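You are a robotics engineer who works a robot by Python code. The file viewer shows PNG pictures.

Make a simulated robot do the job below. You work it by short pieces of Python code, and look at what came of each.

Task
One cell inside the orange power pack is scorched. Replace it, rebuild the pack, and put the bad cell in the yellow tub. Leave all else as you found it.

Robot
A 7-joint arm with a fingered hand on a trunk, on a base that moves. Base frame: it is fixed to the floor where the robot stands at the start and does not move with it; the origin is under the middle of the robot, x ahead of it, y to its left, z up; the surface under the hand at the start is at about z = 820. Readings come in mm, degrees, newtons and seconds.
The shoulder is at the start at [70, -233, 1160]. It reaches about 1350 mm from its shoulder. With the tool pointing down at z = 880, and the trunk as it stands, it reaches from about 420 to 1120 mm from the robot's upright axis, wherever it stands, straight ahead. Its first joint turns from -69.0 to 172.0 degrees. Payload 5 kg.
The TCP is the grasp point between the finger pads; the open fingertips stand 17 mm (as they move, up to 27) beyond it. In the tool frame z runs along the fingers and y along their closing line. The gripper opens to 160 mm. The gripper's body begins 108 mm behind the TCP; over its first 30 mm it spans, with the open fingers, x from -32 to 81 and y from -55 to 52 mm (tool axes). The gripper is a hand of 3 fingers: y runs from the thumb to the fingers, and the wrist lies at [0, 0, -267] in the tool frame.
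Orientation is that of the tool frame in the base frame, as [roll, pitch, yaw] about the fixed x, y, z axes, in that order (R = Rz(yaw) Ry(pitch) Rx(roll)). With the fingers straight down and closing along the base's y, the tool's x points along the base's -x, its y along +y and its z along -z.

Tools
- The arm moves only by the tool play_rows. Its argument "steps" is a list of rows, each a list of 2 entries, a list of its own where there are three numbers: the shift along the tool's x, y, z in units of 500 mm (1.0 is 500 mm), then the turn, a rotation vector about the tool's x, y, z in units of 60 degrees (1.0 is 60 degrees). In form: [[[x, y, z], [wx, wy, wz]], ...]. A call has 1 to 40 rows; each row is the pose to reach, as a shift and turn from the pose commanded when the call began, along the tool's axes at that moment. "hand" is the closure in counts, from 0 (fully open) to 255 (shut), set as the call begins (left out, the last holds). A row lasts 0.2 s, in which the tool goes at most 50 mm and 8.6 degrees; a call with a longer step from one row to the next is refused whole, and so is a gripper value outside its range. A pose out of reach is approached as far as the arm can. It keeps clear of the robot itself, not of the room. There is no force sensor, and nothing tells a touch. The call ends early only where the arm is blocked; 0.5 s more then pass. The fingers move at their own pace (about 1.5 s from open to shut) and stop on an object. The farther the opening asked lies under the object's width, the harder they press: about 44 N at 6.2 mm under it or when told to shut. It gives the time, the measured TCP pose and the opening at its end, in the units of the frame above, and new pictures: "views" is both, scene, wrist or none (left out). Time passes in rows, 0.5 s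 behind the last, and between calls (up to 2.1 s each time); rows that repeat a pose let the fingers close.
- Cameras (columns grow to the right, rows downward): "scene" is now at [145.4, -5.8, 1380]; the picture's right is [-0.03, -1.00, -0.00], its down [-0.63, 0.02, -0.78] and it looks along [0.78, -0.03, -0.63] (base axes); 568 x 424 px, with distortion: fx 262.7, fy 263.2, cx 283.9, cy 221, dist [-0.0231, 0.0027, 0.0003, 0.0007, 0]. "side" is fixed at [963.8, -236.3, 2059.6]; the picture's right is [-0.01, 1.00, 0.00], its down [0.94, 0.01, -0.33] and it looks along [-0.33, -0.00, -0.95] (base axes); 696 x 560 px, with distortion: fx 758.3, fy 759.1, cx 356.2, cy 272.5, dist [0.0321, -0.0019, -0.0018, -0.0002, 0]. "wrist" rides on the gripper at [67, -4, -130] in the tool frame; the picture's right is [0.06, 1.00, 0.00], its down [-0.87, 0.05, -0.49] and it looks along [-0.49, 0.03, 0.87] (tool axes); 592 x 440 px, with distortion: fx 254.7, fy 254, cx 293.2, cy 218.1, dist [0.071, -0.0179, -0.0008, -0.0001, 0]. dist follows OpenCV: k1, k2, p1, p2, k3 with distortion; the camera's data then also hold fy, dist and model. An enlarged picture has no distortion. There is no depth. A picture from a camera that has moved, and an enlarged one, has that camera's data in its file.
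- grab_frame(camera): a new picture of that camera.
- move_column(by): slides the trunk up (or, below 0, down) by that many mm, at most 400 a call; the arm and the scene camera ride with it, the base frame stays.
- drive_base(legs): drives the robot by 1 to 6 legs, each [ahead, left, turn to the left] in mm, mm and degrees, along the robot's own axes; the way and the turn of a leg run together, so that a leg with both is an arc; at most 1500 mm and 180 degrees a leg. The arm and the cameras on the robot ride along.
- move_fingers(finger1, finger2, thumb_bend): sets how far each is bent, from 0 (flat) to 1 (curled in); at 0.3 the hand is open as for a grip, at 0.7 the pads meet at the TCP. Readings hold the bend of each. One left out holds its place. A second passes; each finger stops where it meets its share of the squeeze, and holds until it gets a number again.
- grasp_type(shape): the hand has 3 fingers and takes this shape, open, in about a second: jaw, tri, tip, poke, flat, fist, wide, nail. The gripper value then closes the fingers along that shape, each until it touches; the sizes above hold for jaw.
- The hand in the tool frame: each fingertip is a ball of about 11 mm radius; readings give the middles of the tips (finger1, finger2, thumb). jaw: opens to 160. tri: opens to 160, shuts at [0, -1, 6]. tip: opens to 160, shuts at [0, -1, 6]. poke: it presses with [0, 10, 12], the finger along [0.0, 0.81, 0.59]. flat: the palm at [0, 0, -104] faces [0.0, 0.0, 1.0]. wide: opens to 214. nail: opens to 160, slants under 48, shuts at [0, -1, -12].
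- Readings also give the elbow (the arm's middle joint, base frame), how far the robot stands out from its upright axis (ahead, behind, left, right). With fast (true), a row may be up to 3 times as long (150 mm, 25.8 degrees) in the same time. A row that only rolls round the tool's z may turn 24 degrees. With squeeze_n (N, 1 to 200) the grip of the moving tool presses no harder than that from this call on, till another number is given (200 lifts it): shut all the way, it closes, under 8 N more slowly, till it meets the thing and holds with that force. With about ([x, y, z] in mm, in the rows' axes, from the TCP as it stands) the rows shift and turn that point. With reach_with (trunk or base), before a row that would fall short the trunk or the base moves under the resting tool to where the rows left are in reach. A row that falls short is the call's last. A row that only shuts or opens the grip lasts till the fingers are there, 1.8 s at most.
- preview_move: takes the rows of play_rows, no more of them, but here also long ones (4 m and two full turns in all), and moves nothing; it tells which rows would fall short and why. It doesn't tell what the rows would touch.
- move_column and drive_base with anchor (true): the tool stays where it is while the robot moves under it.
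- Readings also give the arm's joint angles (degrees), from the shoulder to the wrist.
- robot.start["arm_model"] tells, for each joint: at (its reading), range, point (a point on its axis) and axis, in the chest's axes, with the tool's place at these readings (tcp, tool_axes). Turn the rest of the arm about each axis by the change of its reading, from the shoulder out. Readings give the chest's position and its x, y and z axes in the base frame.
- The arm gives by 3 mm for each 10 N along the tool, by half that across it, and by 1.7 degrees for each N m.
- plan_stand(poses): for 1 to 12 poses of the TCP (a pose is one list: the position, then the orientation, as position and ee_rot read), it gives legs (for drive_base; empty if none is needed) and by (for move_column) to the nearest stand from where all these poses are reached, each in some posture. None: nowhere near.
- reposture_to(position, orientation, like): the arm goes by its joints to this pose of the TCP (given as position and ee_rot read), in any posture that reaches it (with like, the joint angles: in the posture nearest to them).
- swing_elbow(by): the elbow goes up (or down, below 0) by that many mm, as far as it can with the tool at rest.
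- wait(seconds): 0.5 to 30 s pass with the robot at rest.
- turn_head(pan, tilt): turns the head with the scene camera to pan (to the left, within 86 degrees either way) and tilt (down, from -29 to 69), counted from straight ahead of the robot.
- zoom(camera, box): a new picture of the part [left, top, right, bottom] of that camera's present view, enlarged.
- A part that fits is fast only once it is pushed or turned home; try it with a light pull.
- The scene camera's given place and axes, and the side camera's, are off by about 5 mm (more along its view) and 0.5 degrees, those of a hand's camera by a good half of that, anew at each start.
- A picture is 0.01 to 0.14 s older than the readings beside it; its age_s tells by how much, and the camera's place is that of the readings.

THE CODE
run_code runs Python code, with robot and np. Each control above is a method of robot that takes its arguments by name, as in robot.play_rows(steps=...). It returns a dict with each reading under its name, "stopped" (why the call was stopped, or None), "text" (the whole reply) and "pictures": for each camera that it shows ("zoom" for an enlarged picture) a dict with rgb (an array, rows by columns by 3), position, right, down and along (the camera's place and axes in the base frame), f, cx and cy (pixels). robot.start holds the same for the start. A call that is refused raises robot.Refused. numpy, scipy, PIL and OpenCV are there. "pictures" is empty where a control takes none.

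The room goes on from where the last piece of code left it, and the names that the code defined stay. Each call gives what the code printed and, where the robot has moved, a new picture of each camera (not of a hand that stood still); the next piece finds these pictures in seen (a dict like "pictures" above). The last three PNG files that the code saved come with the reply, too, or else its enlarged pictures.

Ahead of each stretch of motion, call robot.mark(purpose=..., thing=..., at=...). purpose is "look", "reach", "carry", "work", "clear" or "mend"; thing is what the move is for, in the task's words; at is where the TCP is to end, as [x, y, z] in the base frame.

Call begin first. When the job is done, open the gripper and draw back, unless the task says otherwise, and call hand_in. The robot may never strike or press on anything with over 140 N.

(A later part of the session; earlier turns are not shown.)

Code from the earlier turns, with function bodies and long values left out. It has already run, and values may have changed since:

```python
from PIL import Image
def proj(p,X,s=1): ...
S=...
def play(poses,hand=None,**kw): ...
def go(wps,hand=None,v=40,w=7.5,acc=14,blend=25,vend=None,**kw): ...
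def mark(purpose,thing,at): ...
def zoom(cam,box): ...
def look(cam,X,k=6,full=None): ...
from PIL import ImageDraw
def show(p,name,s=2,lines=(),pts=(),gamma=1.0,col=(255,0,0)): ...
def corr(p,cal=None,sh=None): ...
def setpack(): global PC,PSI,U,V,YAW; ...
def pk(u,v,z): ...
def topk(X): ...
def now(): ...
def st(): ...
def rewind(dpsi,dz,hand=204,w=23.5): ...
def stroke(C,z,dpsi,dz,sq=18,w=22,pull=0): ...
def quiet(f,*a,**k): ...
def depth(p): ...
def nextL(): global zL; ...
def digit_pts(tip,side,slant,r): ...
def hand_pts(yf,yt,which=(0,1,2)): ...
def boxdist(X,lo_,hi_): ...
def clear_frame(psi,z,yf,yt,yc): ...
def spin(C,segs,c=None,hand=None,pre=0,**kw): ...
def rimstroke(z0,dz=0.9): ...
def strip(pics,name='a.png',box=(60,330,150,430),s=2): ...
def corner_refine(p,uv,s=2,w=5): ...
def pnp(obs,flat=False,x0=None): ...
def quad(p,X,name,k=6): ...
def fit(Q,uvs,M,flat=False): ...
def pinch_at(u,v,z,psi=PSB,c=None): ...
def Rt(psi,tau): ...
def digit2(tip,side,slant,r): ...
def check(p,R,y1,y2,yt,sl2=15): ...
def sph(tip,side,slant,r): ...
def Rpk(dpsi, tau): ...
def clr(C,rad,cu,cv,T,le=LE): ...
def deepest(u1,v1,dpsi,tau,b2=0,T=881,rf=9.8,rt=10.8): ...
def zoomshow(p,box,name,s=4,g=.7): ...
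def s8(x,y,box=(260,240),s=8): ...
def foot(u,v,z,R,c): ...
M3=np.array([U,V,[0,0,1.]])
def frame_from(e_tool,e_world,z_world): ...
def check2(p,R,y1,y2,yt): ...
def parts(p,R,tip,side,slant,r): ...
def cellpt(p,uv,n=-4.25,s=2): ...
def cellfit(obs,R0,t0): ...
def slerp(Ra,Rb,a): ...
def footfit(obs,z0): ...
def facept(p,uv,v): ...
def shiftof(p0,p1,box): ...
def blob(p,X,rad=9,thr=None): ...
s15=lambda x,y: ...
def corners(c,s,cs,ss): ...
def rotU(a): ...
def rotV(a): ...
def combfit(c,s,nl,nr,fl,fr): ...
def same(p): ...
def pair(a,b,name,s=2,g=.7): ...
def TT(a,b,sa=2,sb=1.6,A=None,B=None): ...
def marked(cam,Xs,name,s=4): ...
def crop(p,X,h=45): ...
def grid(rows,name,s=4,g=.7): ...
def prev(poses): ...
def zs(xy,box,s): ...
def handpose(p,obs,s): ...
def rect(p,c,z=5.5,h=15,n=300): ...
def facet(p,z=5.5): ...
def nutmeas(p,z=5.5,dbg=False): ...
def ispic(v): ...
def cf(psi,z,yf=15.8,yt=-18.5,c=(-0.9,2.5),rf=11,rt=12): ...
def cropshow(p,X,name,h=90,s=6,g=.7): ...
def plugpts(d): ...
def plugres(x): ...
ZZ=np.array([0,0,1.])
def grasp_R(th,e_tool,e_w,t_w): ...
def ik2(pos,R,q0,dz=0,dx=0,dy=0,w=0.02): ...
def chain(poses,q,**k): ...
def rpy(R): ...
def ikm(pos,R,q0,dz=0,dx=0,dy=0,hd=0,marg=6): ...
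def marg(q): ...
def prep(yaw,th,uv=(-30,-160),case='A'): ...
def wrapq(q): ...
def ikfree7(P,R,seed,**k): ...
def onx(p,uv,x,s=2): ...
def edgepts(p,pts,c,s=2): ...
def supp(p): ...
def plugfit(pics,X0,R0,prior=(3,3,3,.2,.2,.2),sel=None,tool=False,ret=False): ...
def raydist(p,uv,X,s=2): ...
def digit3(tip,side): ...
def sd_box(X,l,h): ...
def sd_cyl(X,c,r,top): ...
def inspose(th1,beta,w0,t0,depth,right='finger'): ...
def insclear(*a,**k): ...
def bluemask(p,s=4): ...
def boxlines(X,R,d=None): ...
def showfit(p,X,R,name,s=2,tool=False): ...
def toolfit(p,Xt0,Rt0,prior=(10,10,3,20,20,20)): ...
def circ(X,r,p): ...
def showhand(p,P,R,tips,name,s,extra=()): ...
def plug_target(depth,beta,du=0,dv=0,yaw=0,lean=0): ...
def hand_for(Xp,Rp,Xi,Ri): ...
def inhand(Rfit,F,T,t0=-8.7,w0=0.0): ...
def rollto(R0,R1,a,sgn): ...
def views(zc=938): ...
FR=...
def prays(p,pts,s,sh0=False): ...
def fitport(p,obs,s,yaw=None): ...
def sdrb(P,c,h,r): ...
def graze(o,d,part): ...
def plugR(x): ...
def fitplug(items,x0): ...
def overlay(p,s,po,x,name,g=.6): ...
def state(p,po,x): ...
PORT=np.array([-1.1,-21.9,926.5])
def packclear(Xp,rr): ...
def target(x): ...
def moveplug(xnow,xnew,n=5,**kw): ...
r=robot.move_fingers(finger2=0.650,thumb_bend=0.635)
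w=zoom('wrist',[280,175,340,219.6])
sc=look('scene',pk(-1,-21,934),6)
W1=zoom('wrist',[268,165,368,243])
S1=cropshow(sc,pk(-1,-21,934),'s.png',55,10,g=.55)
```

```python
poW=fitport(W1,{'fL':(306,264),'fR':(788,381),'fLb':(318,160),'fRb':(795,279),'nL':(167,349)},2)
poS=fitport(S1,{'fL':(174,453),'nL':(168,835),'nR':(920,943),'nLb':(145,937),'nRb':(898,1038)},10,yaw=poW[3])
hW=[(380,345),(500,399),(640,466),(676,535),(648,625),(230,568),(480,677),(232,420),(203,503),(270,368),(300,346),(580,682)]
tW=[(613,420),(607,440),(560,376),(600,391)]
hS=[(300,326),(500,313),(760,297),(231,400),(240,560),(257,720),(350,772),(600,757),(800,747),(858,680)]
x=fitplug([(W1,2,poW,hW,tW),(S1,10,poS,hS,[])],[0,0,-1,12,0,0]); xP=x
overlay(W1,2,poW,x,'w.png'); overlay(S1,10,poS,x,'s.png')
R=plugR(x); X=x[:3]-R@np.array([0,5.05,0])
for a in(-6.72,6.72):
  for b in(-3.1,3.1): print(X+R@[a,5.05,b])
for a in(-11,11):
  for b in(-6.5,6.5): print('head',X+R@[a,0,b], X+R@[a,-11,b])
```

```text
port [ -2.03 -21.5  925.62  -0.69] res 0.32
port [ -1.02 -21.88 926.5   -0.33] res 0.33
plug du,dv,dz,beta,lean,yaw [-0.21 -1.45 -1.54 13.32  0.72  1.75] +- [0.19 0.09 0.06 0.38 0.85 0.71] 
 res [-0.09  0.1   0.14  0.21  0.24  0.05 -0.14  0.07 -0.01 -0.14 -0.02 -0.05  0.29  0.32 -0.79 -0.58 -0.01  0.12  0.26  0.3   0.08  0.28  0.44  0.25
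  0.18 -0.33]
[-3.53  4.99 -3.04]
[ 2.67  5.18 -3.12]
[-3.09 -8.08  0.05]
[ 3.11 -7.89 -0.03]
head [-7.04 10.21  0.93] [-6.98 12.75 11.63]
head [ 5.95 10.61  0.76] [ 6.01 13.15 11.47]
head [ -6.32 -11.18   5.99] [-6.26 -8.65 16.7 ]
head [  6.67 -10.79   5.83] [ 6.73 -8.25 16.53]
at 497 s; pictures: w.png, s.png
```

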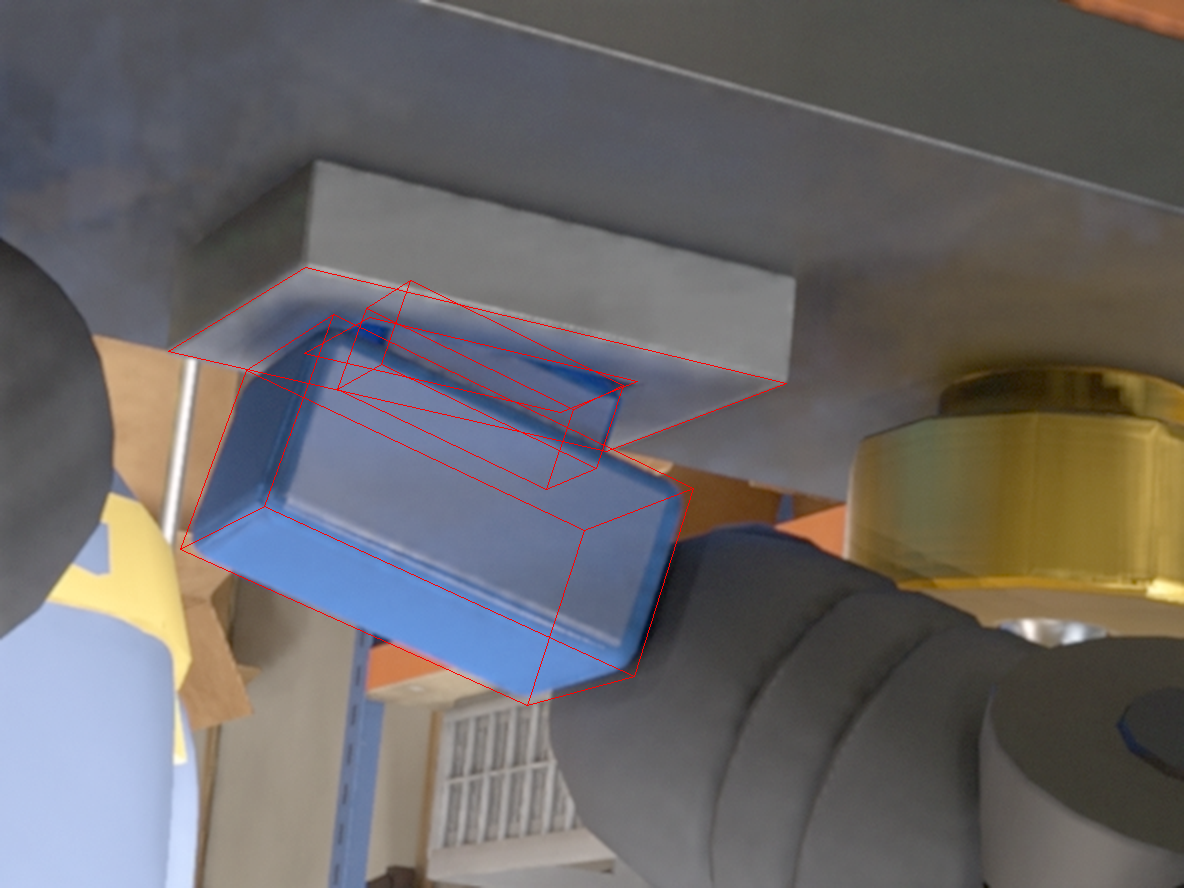

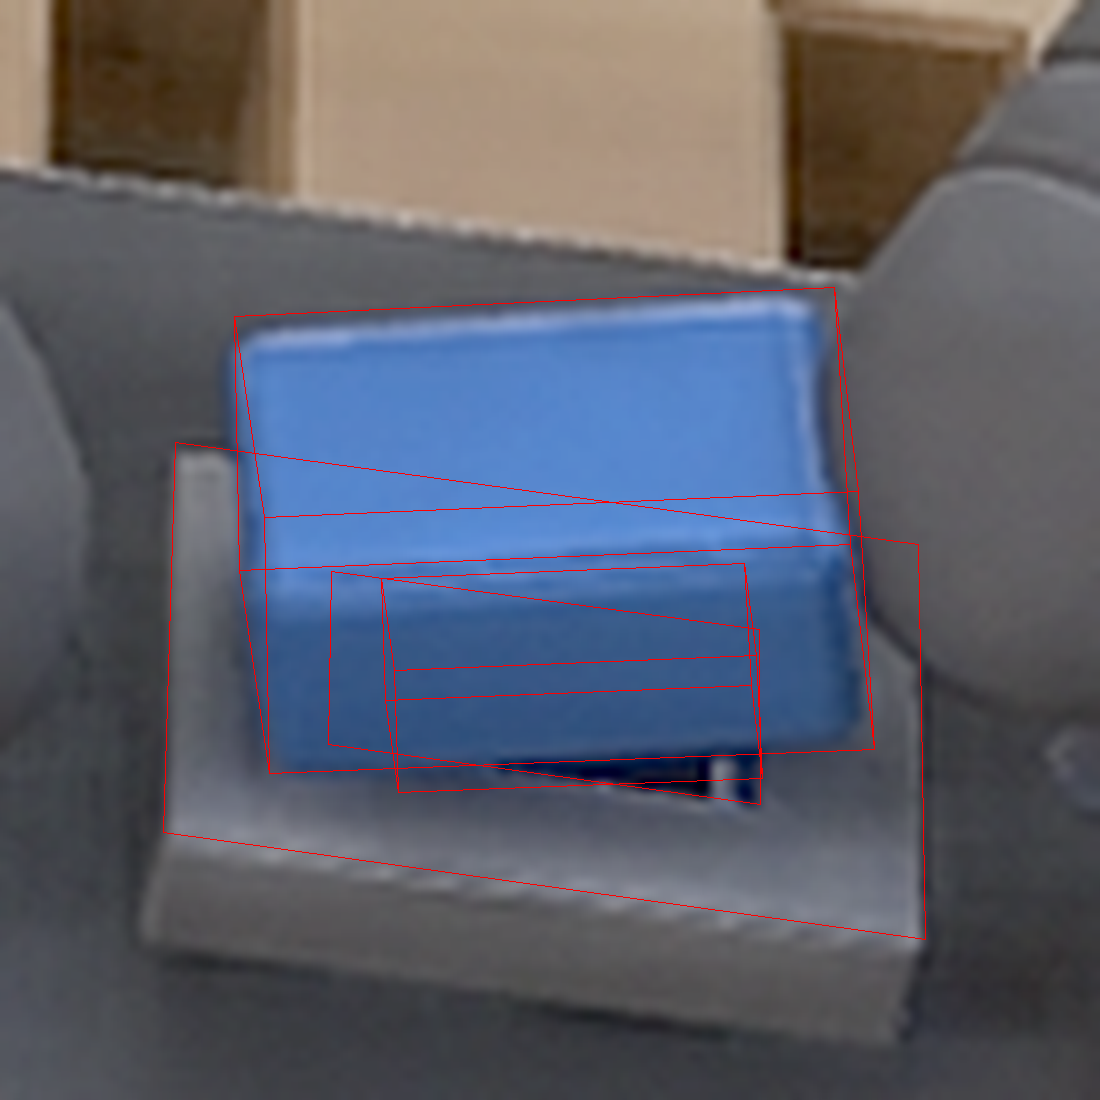

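```python
p,R0=now(); tips=np.array(r['fingertips'])
Rp=plugR(xP); Xp=xP[:3]-Rp@np.array([0,5.05,0])
for nm,t in zip(('f1','f2','th'),tips):
    c=topk(p+R0@t); 
    for po in (poW,poS):
        q=Rp.T@(c-po[:3]-Xp); print(nm,c.round(2),'in plug',q.round(2),'d',sdrb(q[None],np.array((0,-5.5,0)),(11,5.5,6.5),1.0).round(2))
print(Rp.round(2)); print((M3@R0).round(3))
for t,sd in ((tips[1],1),(tips[2],-1)):
    Xt,rr=digit3(t,sd); Xw=np.array([topk(p+R0@x_) for x_ in Xt]); print(np.round(packclear(Xw,rr),2))
```

```text
f1 [ 43.2  -95.31 915.84] in plug [69.96 29.52 43.3 ] d [76.17]
f1 [ 43.2  -95.31 915.84] in plug [69.36 30.29 42.32] d [75.54]
f2 [  0.58 -37.64 942.02] in plug [18.5  -9.03  2.15] d [7.5]
f2 [  0.58 -37.64 942.02] in plug [17.9  -8.25  1.16] d [6.9]
th [ -4.63   9.95 935.01] in plug [-29.56 -13.15  -1.52] d [18.82]
th [ -4.63   9.95 935.01] in plug [-30.16 -12.38  -2.51] d [19.3]
[[ 0.03 -0.01  1.  ]
 [-0.97 -0.23  0.03]
 [ 0.23 -0.97 -0.01]]
[[ 0.59  0.35 -0.73]
 [ 0.27 -0.94 -0.23]
 [-0.76 -0.06 -0.65]]
[0.76 5.11 8.83]
[45.24  7.97  1.76]
at 497 s; pictures: none, as the robot has not moved
```

```python
tgt=S['p']+V*1.8
mark('work','blue plug',tgt)
r=play([(S['p']+V*0.9,S['R']),(tgt,S['R'])])
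st()
W1=zoom('wrist',[268,165,368,243]); show(W1,'w.png',2,gamma=.7)
S1=cropshow(look('scene',pk(-1,-21,934),6),pk(-1,-21,934),'s.png',55,10,g=.55)
```

```text
t 498.3 pos [ 548.8 -151.9  936.7] err [-1.44  0.8   1.06] psi -171.79 roterr [-0.07 -0.25  0.07] gap 102.0 stopped None
   tips [[14.7, 91.3, 4.9], [-14.9, 22.0, 7.2], [0.3, -25.0, 3.6]] q [127.0, 14.3, -143.0, 105.9, -66.8, 71.6, -125.7]
settled TCP in pack [  5.76 -10.91 934.68] cmd [  6.33 -12.64 935.64] psi-PSI -249.68 tilt [-3.77 49.59]
at 498 s; pictures: scene, wrist, side, w.png, s.png
```

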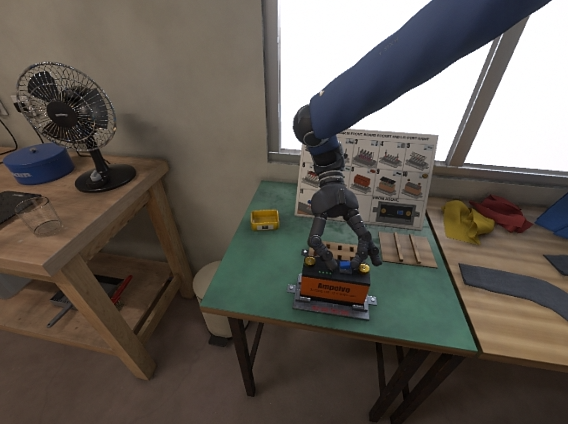

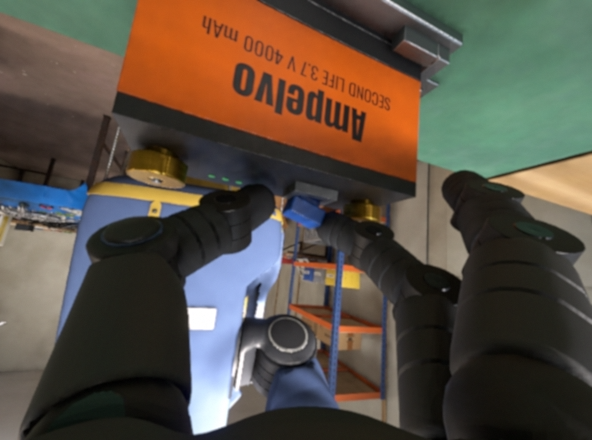

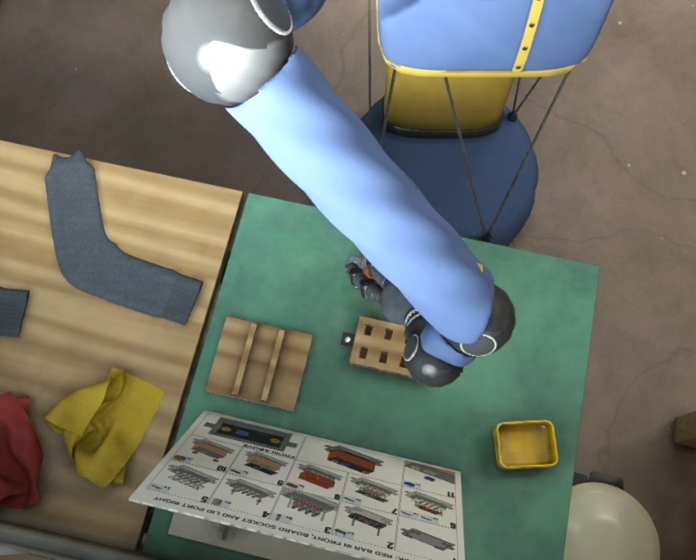

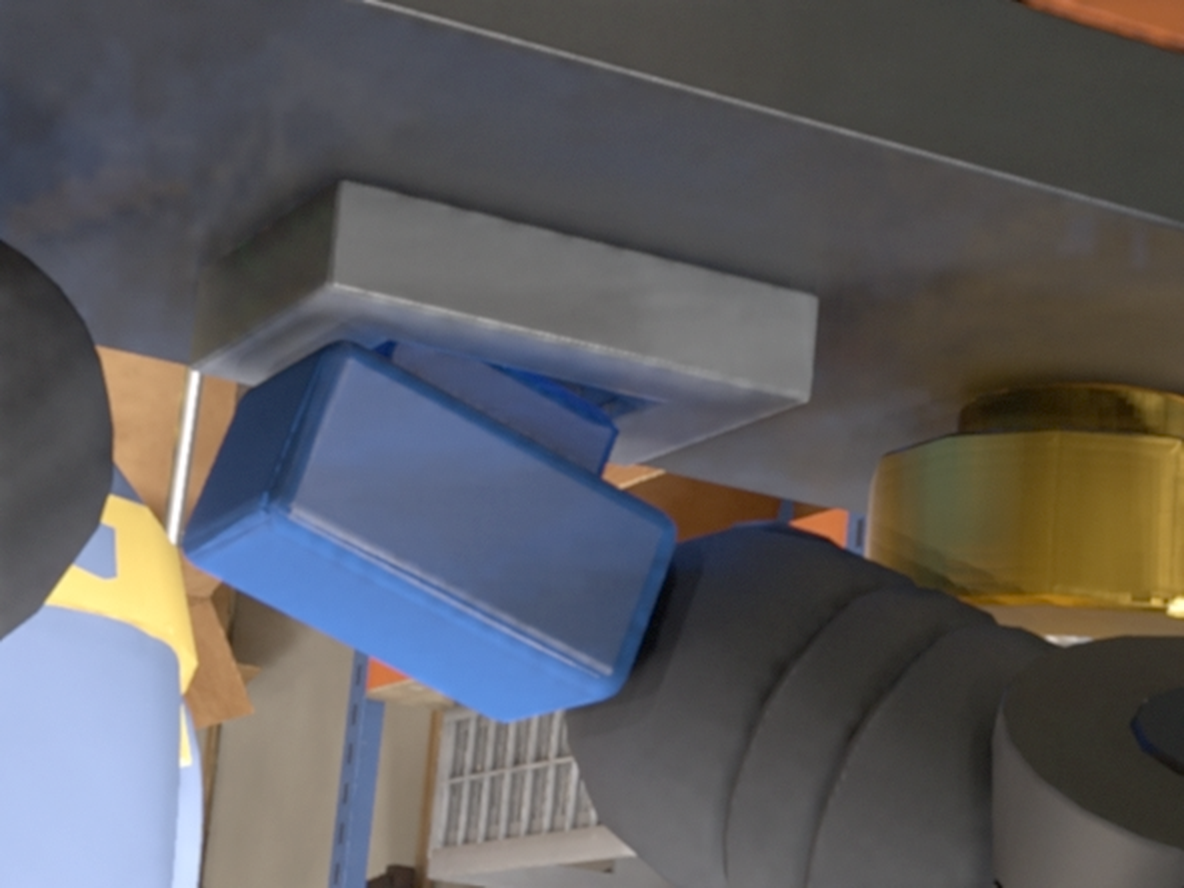

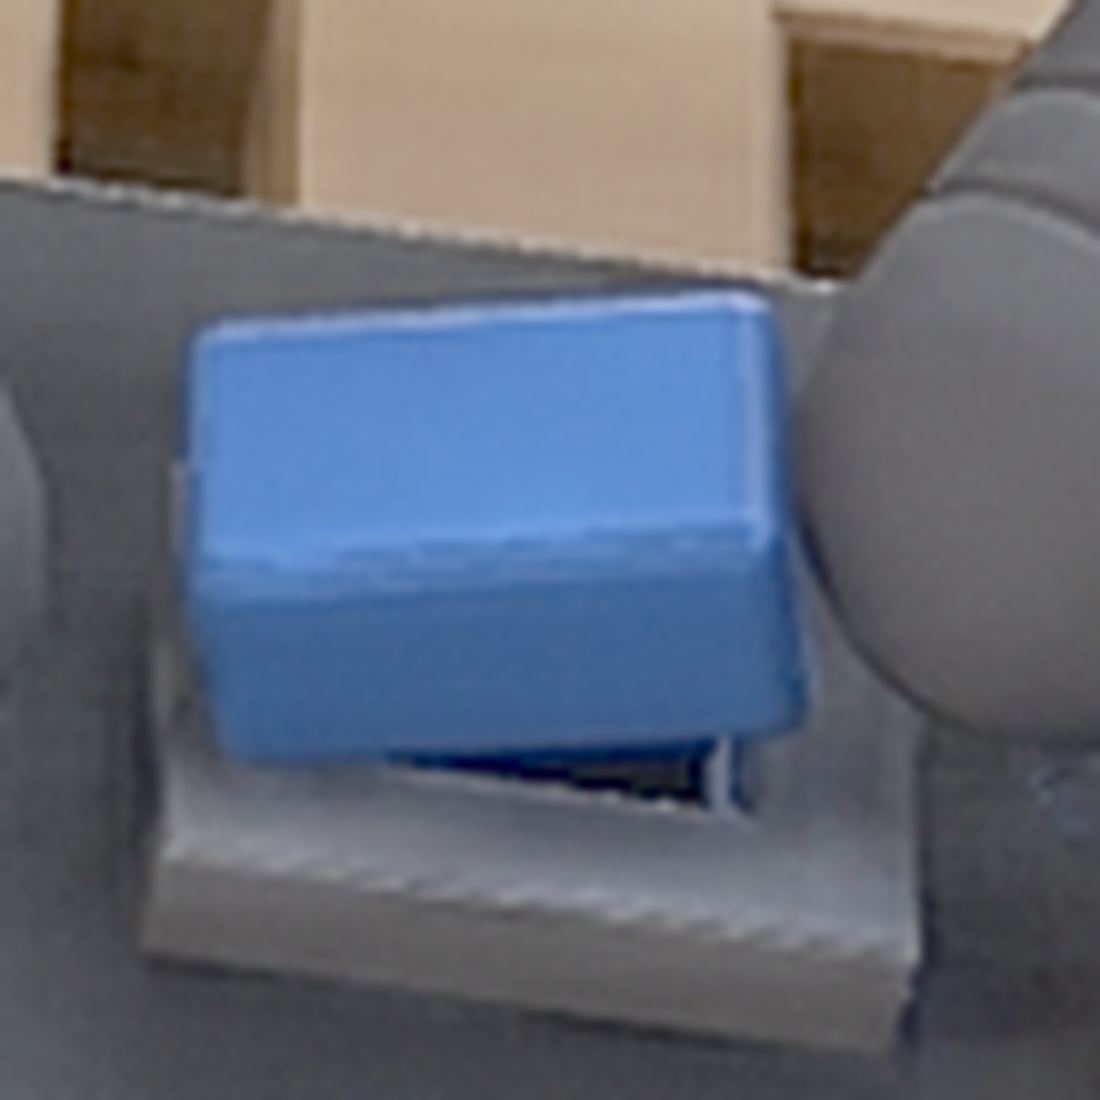

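```python
poW=fitport(W1,{'fL':(333,284),'fR':(811,400),'fLb':(343,180),'fRb':(818,297),'nL':(190,368)},2)
poS=fitport(S1,{'fL':(172,463),'nL':(165,848),'nR':(918,958),'nLb':(143,948),'nRb':(893,1052)},10,yaw=poW[3])
hW=[(385,357),(500,420),(640,497),(668,573),(630,670),(230,583),(460,700),(228,430),(198,510),(270,378),(310,355),(570,708)]
tW=[(612,450),(604,470),(540,386),(590,413)]
hS=[(300,314),(500,301),(720,288),(187,400),(186,560),(204,700),(300,762),(500,752),(760,735),(805,680),(789,400)]
x=fitplug([(W1,2,poW,hW,tW),(S1,10,poS,hS,[])],[0,0,-1,12,0,0]); xP=x
overlay(W1,2,poW,x,'w.png'); overlay(S1,10,poS,x,'s.png')
def corners(x):
    R=plugR(x); X=x[:3]-R@np.array([0,5.05,0])
    for a in(-6.72,6.72):
      for b in(-3.1,3.1): print((X+R@[a,5.05,b]).round(2))
    for a in(-11,11):
      for b in(-6.5,6.5): print('head',(X+R@[a,0,b]).round(2), (X+R@[a,-11,b]).round(2))
corners(x)
W2=zoom('wrist',[285,178,335,215.2]); show(W2,'w2.png',2,gamma=.6)
```

```text
port [ -2.6  -21.13 925.09  -0.69] res 0.31
port [ -1.36 -21.47 926.5   -0.44] res 0.27
plug du,dv,dz,beta,lean,yaw [-0.03 -0.11 -0.92 16.07  1.29  0.08] +- [0.15 0.08 0.04 0.33 0.64 0.54] 
 res [ 0.02  0.05  0.08  0.18  0.03  0.03 -0.06  0.16 -0.01 -0.03 -0.07 -0.09  0.32  0.3  -0.61 -0.57  0.09  0.12  0.1   0.02 -0.1   0.34  0.35  0.36
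  0.24 -0.48 -0.38]
[-3.18  6.35 -2.71]
[ 3.02  6.36 -2.85]
[-3.08 -6.57  1.01]
[ 3.12 -6.56  0.87]
head [-6.5  11.85  1.04] [-6.27 14.9  11.6 ]
head [ 6.49 11.87  0.74] [ 6.73 14.92 11.31]
head [-6.34 -9.29  7.12] [-6.1  -6.24 17.69]
head [ 6.66 -9.27  6.83] [ 6.9  -6.22 17.4 ]
at 498 s; pictures: w.png, s.png, w2.png
```

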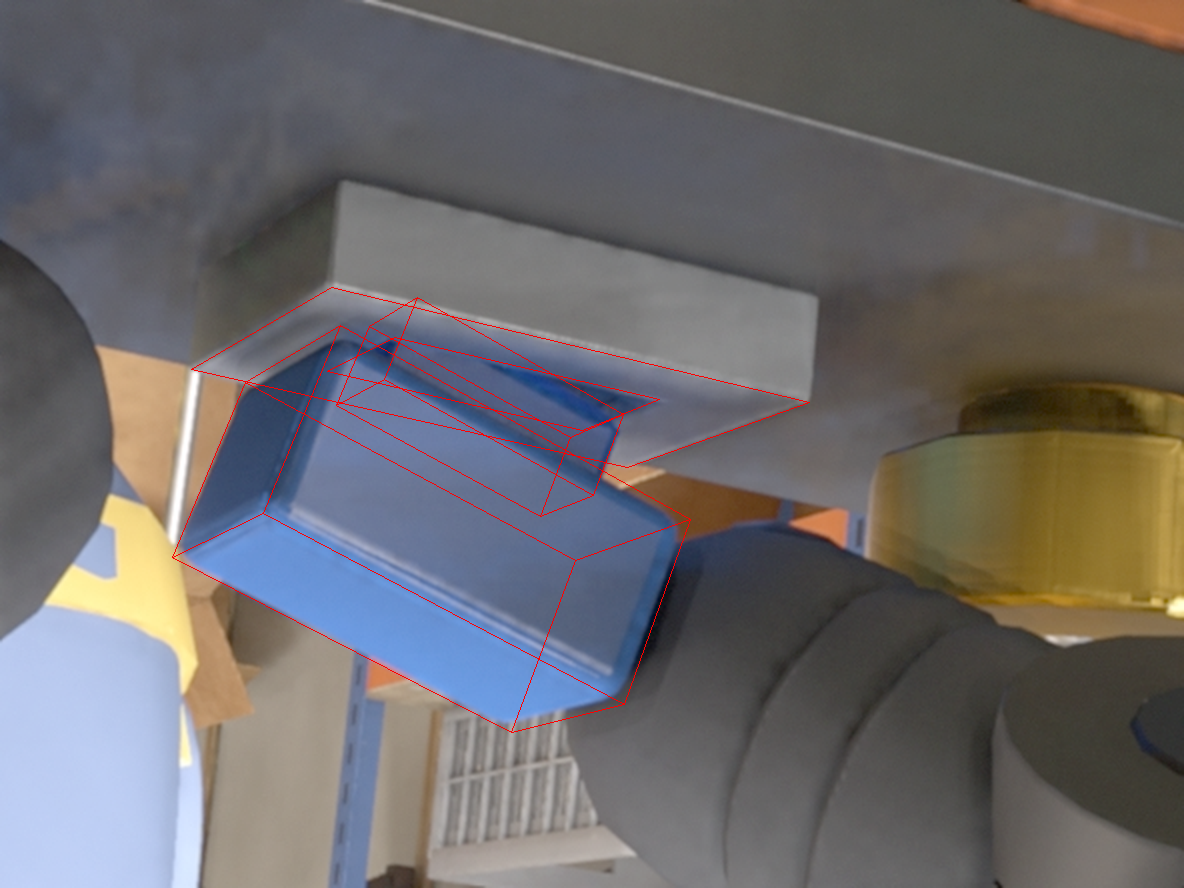

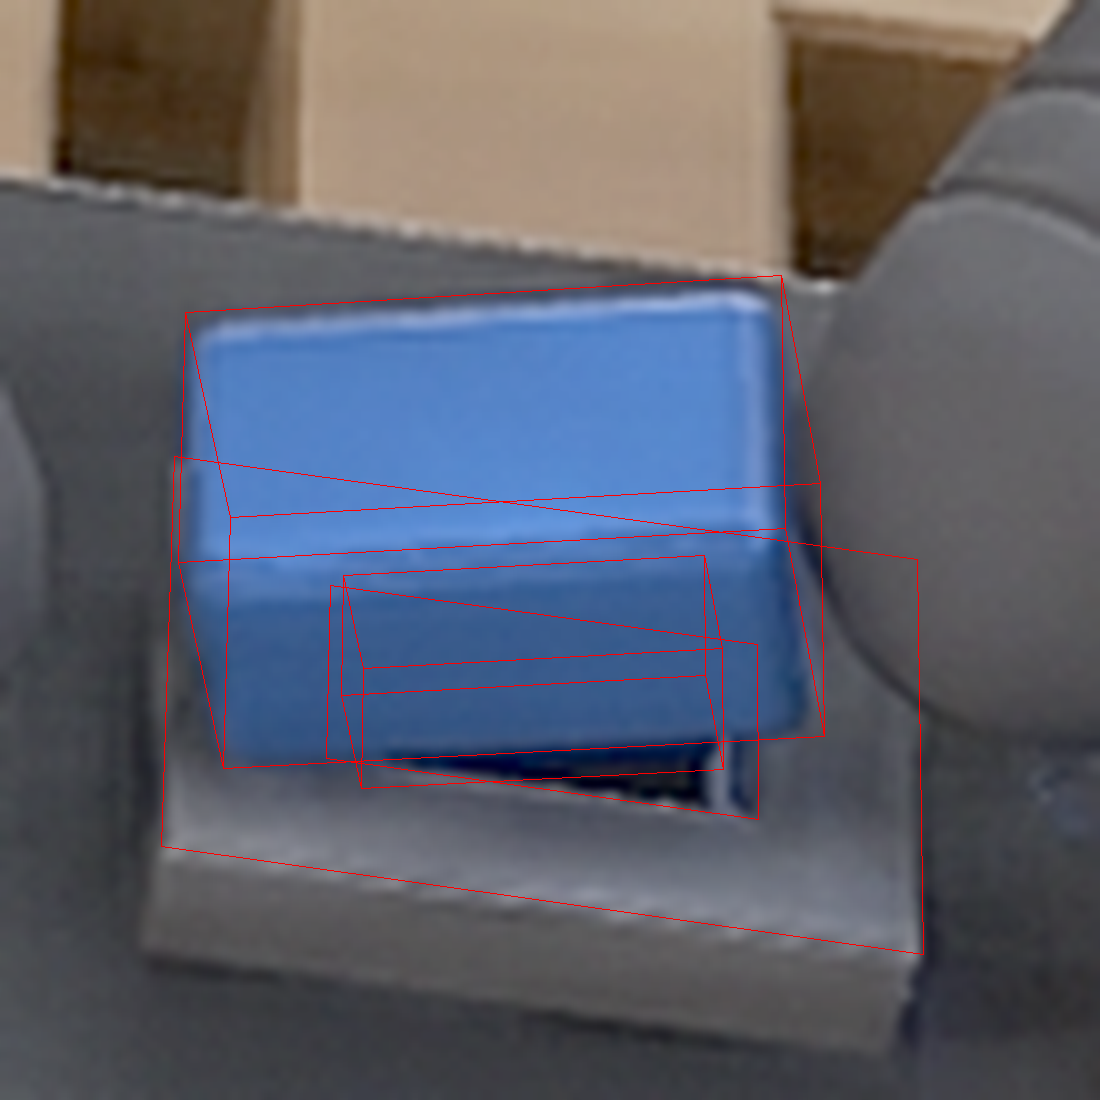

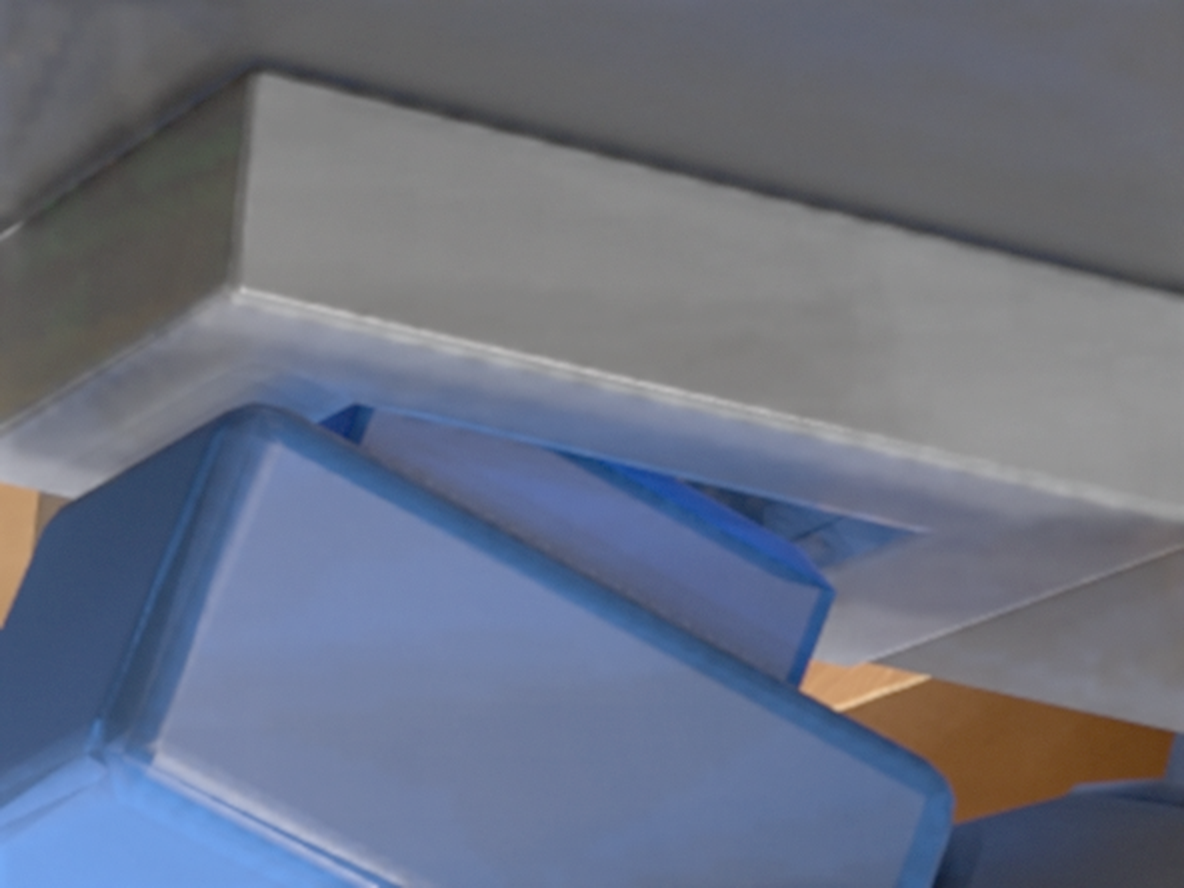

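```python
p0=S['p'].copy()
tgt=p0-V*2.6+ZZ*0.8
mark('clear','blue plug',tgt)
r=play([(p0-V*1.0,S['R']),(p0-V*2.0,S['R']),(tgt,S['R'])])
st()
W1=zoom('wrist',[268,165,368,243]); show(W1,'w.png',2,gamma=.7)
S1=cropshow(look('scene',pk(-1,-21,934),6),pk(-1,-21,934),'s.png',55,10,g=.55)
```

```text
t 499.5 pos [ 548.6 -154.2  936.9] err [-1.1   1.05  0.46] psi -171.71 roterr [-0.13 -0.26  0.15] gap 100.2 stopped None
   tips [[14.7, 91.3, 4.9], [-15.2, 20.0, 5.9], [0.0, -22.9, 4.1]] q [127.2, 14.4, -143.2, 106.0, -66.9, 71.7, -125.9]
settled TCP in pack [  6.2  -13.79 935.19] cmd [  6.33 -15.24 936.44] psi-PSI -249.73 tilt [-3.8  49.51]
at 500 s; pictures: scene, wrist, side, w.png, s.png
```

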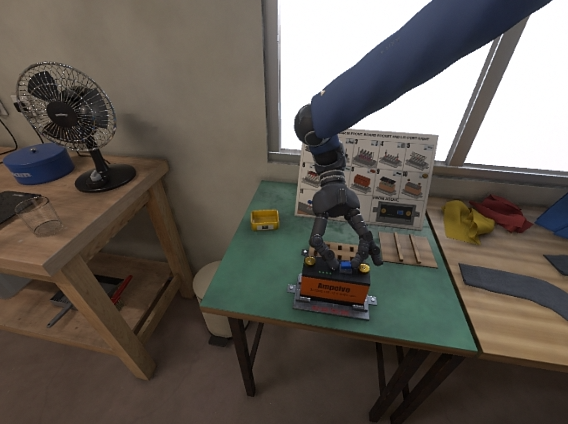

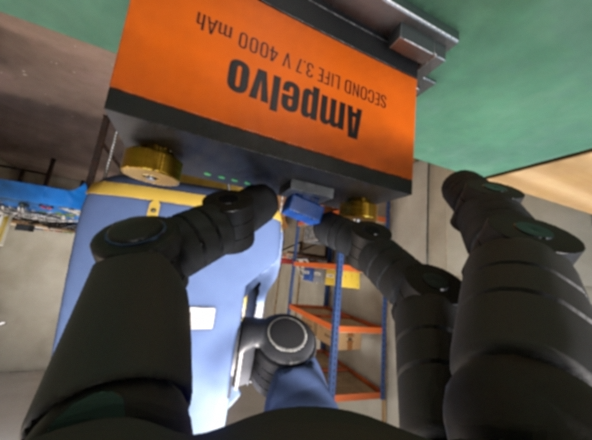

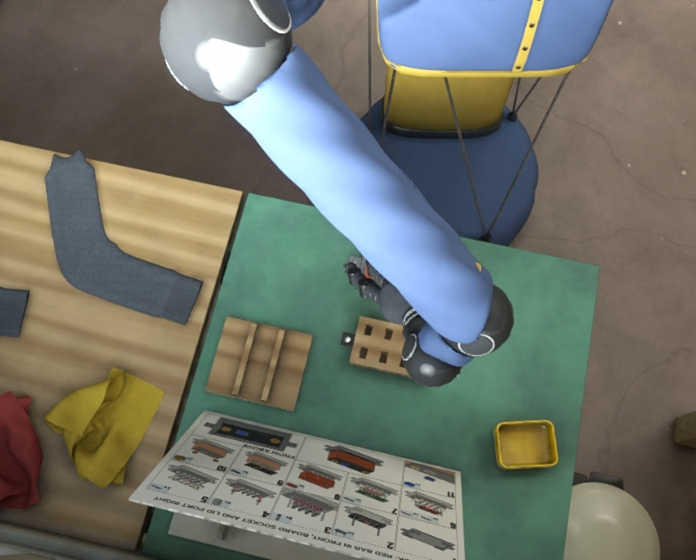

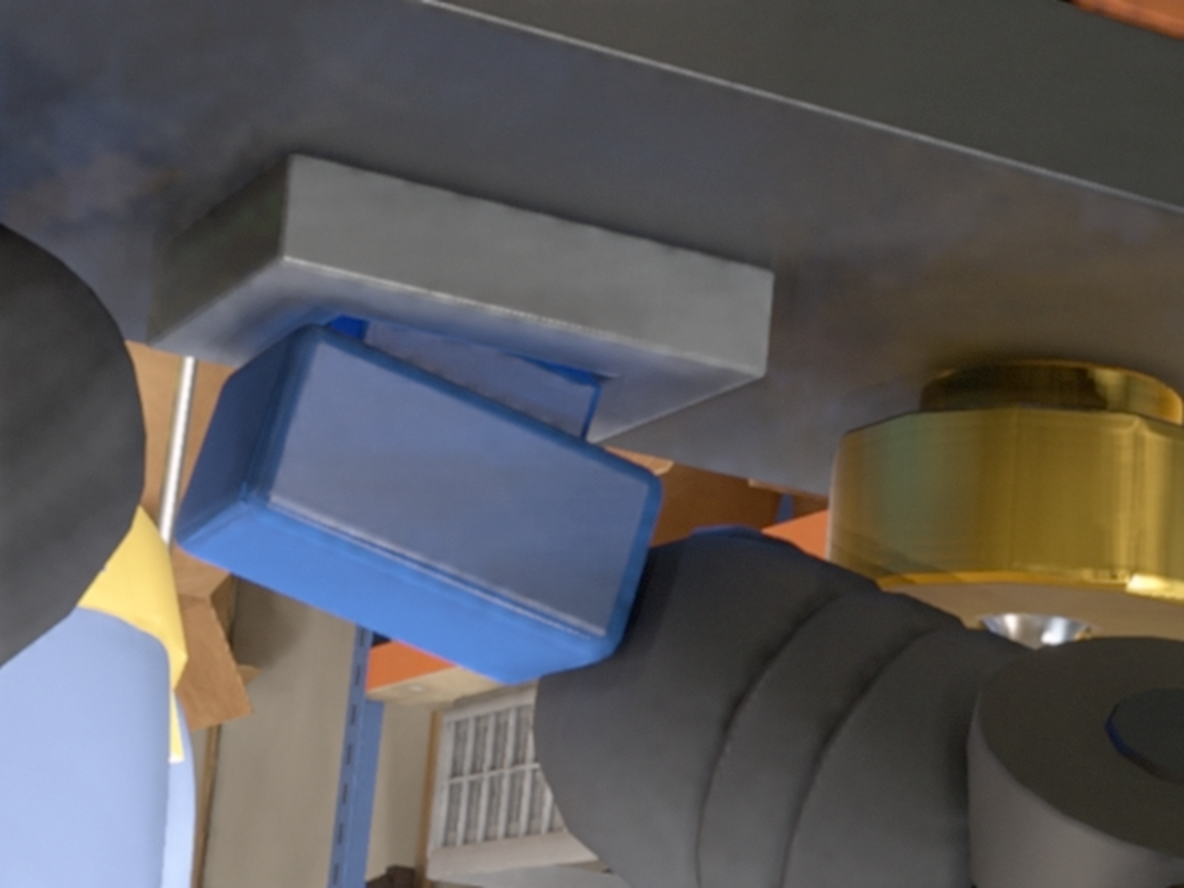

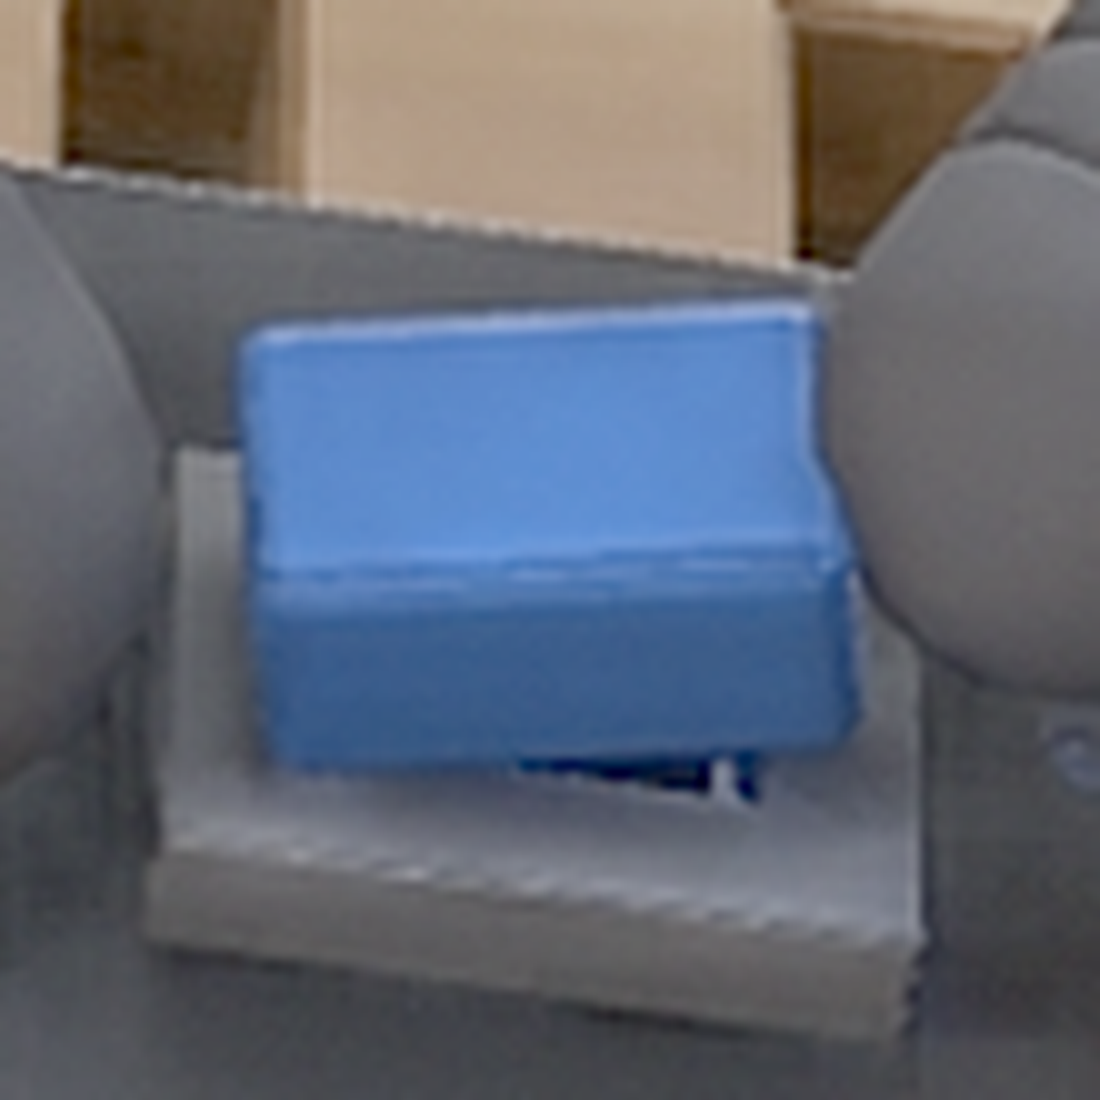

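```python
L=[]
def scan(name,o,depth=0):
    if isinstance(o,dict) and 'rgb' in o and 'position' in o:
        X=pk(*PORT); d=X-np.array(o['position']); z=d@np.array(o['along'])
        if z>20:
            uv=proj(o,X)[0]; H,W=o['rgb'].shape[:2]
            if 0<uv[0]<W and 0<uv[1]<H: L.append((o['f']/z,name,o.get('cam'),np.degrees(np.arcsin(-d[2]/np.linalg.norm(d))),o))
    elif isinstance(o,dict) and depth<2:
        for k,v in list(o.items()): scan(name+'.'+str(k),v,depth+1)
    elif isinstance(o,(list,tuple)) and depth<2 and len(o)<30:
        for k,v in enumerate(o): scan(name+'.'+str(k),v,depth+1)
for n,o in list(globals().items()):
    if n not in('L','__builtins__'): scan(n,o)
L.sort(key=lambda t:-t[0])
seenid=set()
for a in L:
    if id(a[4]) in seenid: continue
    seenid.add(id(a[4])); print('%.1f'%a[0],a[1],a[2],'%.0f'%a[3],end=' | ')
```

```text
19.2 W2 wrist 15 | 16.0 w wrist 16 | 10.3 obs.0.0 wrist 65 | 9.6 ks.4 wrist 67 | 9.3 W1 wrist 16 | 9.2 vw_ wrist 16 | 9.1 j0 wrist 57 | 9.0 j2 wrist 56 | 8.8 Z1 side 69 | 8.2 n2 wrist 60 | 6.7 w12 wrist 19 | 6.4 Z2 scene 47 | 6.3 fd side 69 | 6.3 cd side 69 | 5.0 W3z wrist 66 | 4.4 W2t wrist 69 | 4.3 cs scene 47 | 4.0 W4z wrist 71 | 3.9 fs scene 47 | 3.8 W7a wrist 50 | 3.8 s2 side 69 | 3.8 S2 side 69 | 3.8 CS side 69 | 3.8 S0 side 69 | 3.8 s3 side 69 | 3.8 s0 side 69 | 3.7 w_ wrist 64 | 3.7 wl wrist 54 | 3.6 wr wrist 54 | 3.6 s side 69 | 3.6 IS side 69 | 3.5 LS side 69 | 3.3 W11a wrist 68 | 3.3 sL side 69 | 3.2 pS side 69 | 3.2 pS_b side 69 | 3.1 wz wrist 45 | 3.1 W9a wrist 69 | 3.1 h2 wrist 67 | 2.9 W1z wrist 86 | 2.9 W8a wrist 75 | 2.6 c2 scene 47 | 2.6 S1 scene 47 | 2.6 cr scene 47 | 2.6 sc scene 47 | 2.6 vs_ scene 47 | 2.6 CC_ scene 47 | 2.6 LC scene 47 | 2.6 IC scene 47 | 2.6 cR scene 47 | 2.6 c5 scene 47 | 2.6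 c4 scene 47 | 2.6 c3 scene 47 | 2.6 c3s scene 47 | 2.6 C0 scene 47 | 2.6 cz scene 47 | 2.6 COVREF wrist 72 | 2.5 h1 wrist 71 | 2.5 W2z wrist 69 | 2.4 STKREF wrist 75 | 2.3 pC scene 47 | 2.3 pC_b scene 47 | 2.2 W9 wrist 69 | 2.2 W11 wrist 68 | 1.9 W10 wrist 72 | 1.8 h0 wrist 78 | 1.8 cw wrist 78 | 1.6 pS2 side 69 | 1.6 W3 wrist 66 | 1.6 seen.wrist None 16 | 1.6 Wn wrist 66 | 1.5 W8 wrist 75 | 1.5 g.pictures.wrist None 67 | 1.5 fw wrist 54 | 1.4 Wa wrist 69 | 1.3 W5 wrist 71 | 1.3 W7 wrist 50 | 0.6 seen.side None 69 | 0.6 pd side 69 | 0.4 seen.scene None 47 | 0.4 ps_ scene 47 |
at 500 s; pictures: none, as the robot has not moved
```

```python
def cropmm(p,X,mm=20,px=400,g=.55):
    q=corr(p) if p.get('cam') else p
    u,v=proj(q,X)[0]; z=(X-np.array(q['position']))@np.array(q['along']); h=mm*p['f']/z
    im=Image.fromarray((255*(p['rgb']/255.)**g).astype(np.uint8)).transform((px,px),Image.EXTENT,(u-h,v-h,u+h,v+h),Image.BICUBIC); return im
names=['obs.0.0','ks.4','j0','j2','Z1','n2','Z2','fd','cd','W3z','W2t','pS']
D={a[1]:a[4] for a in L}
im=Image.new('RGB',(1600,1200))
for i,n in enumerate(names):
    c=cropmm(D[n],pk(*PORT)); ImageDraw.Draw(c).text((4,4),n,fill=(255,0,0)); im.paste(c,(400*(i%4),400*(i//4)))
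im.save('ports.png')
```

```text
at 500 s; pictures: ports.png
```

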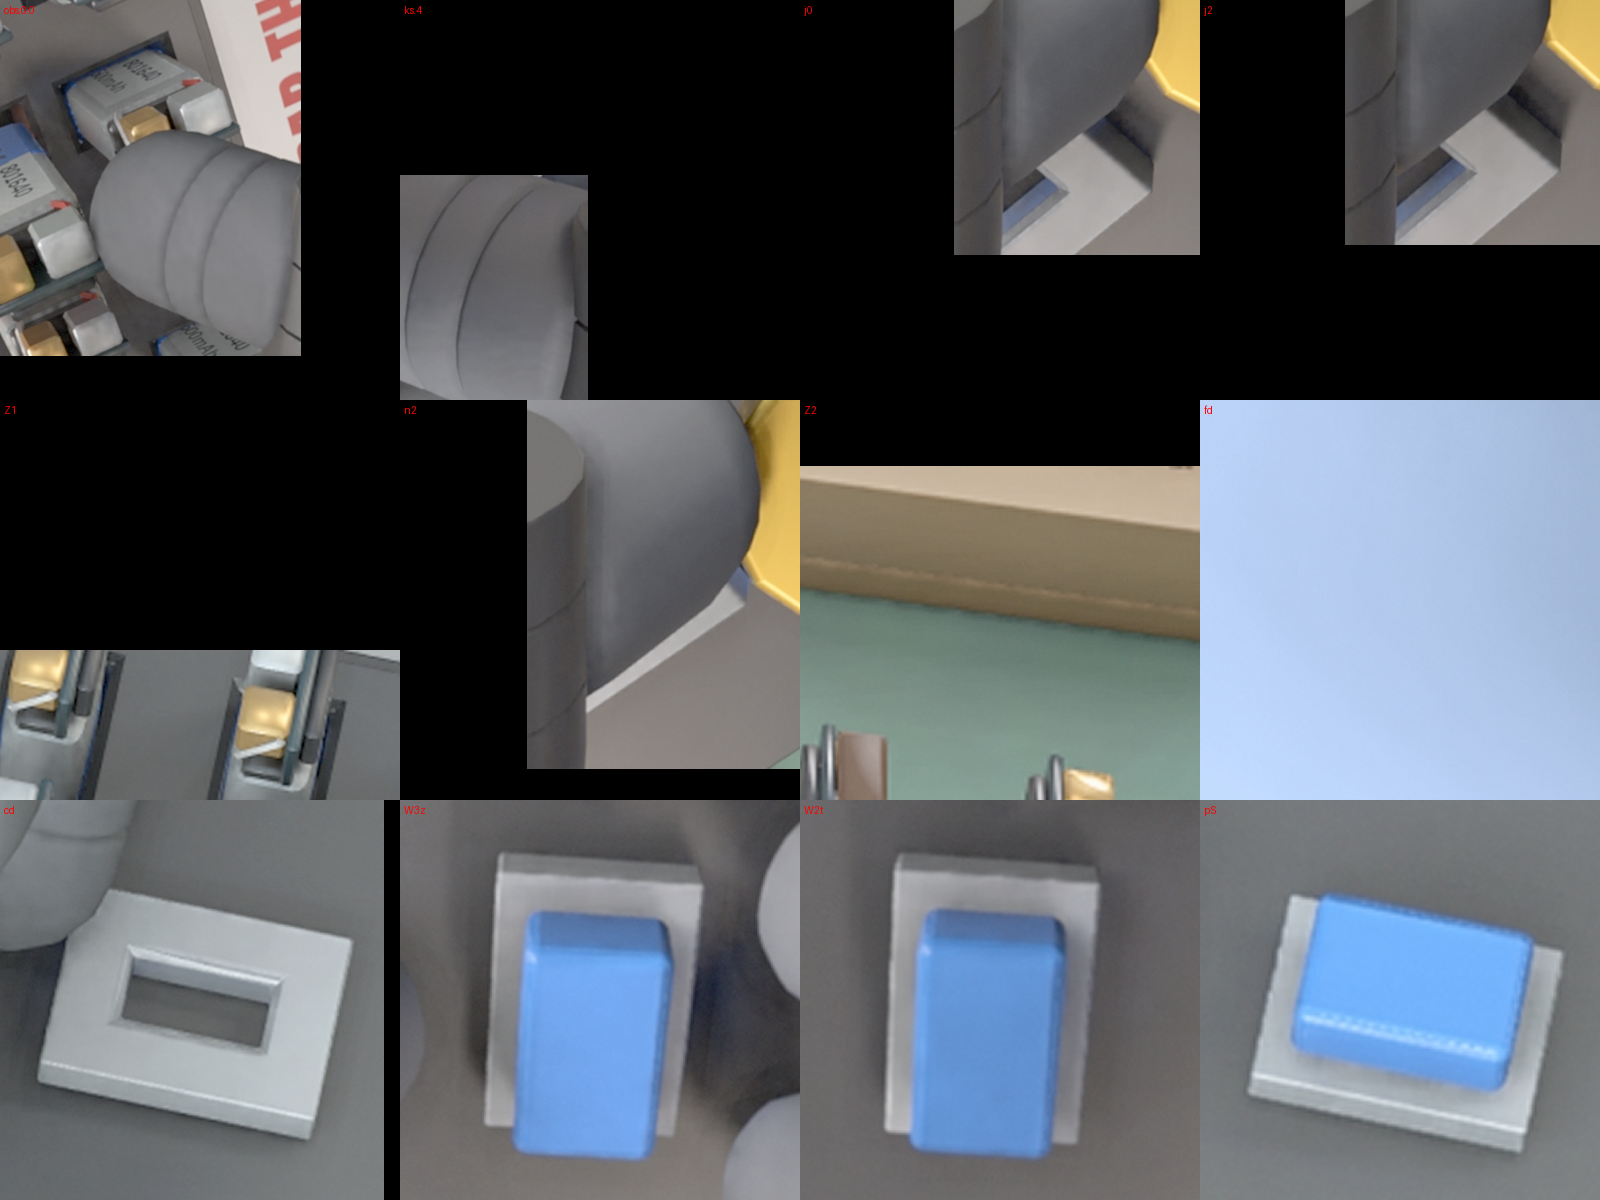

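```python
p0=S['p'].copy()
tgt=p0+ZZ*42+U*4
mark('mend','blue plug',tgt)
r=go([(p0+ZZ*10,S['R']),(tgt,S['R'])],v=16,acc=3,vend=8,blend=4)
st()
W1=look('wrist',pk(-1,-21,934),6); show(W1,'w.png',2,gamma=.7)
S1=cropshow(look('scene',pk(-1,-21,934),6),pk(-1,-21,934),'s.png',55,10,g=.55)
print(robot.start['arm_model'])
```

```text
t 501.2 pos [ 553.1 -154.8  978.9] err [-0.51  1.28  0.46] psi -171.81 roterr [-0.13 -0.26  0.05] gap 103.2 stopped None
   tips [[14.7, 91.3, 4.9], [-15.2, 20.0, 5.9], [-0.4, -26.4, 5.6]] q [131.3, 12.5, -145.2, 105.4, -68.7, 75.9, -129.9]
settled TCP in pack [ 10.42 -13.93 979.15] cmd [ 10.33 -15.24 978.44] psi-PSI -249.75 tilt [-3.74 49.49]
{'at': [120.8, 13.29, -103.39, 91.28, -83.72, 29.53, 76.09], 'range': [[-66.0, 170.0], [-23.0, 147.0], [-147.0, 147.0], [2.0, 144.0], [-84.0, 84.0], [-115.0, 115.0], [-172.0, 172.0]], 'point': [[64.4, -142.9, 1.1], [64.4, -230.9, 1.3], [204.8, -269.4, 86.1], [544.2, -323.7, 280.5], [699.8, 72.1, 258.6], [745.6, 60.6, 177.1], [746.1, 60.4, 122.1]], 'axis': [[0.0, -1.0, 0.002], [0.5162, -0.0017, -0.8564], [0.8335, -0.2288, 0.5029], [-0.4566, 0.2272, 0.8602], [0.8403, -0.2075, 0.5009], [0.2406, 0.9706, -0.0014], [0.0086, -0.0036, -1.0]], 'slides': [False, False, False, False, False, False, False], 'tcp': [747.9, 59.7, -89.6], 'tool_axes': [[-1.0, 0.0002, -0.0086], [0.0002, 1.0, -0.0036], [0.0086, -0.0036, -1.0]]}
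at 501 s; pictures: scene, wrist, side, w.png, s.png
```

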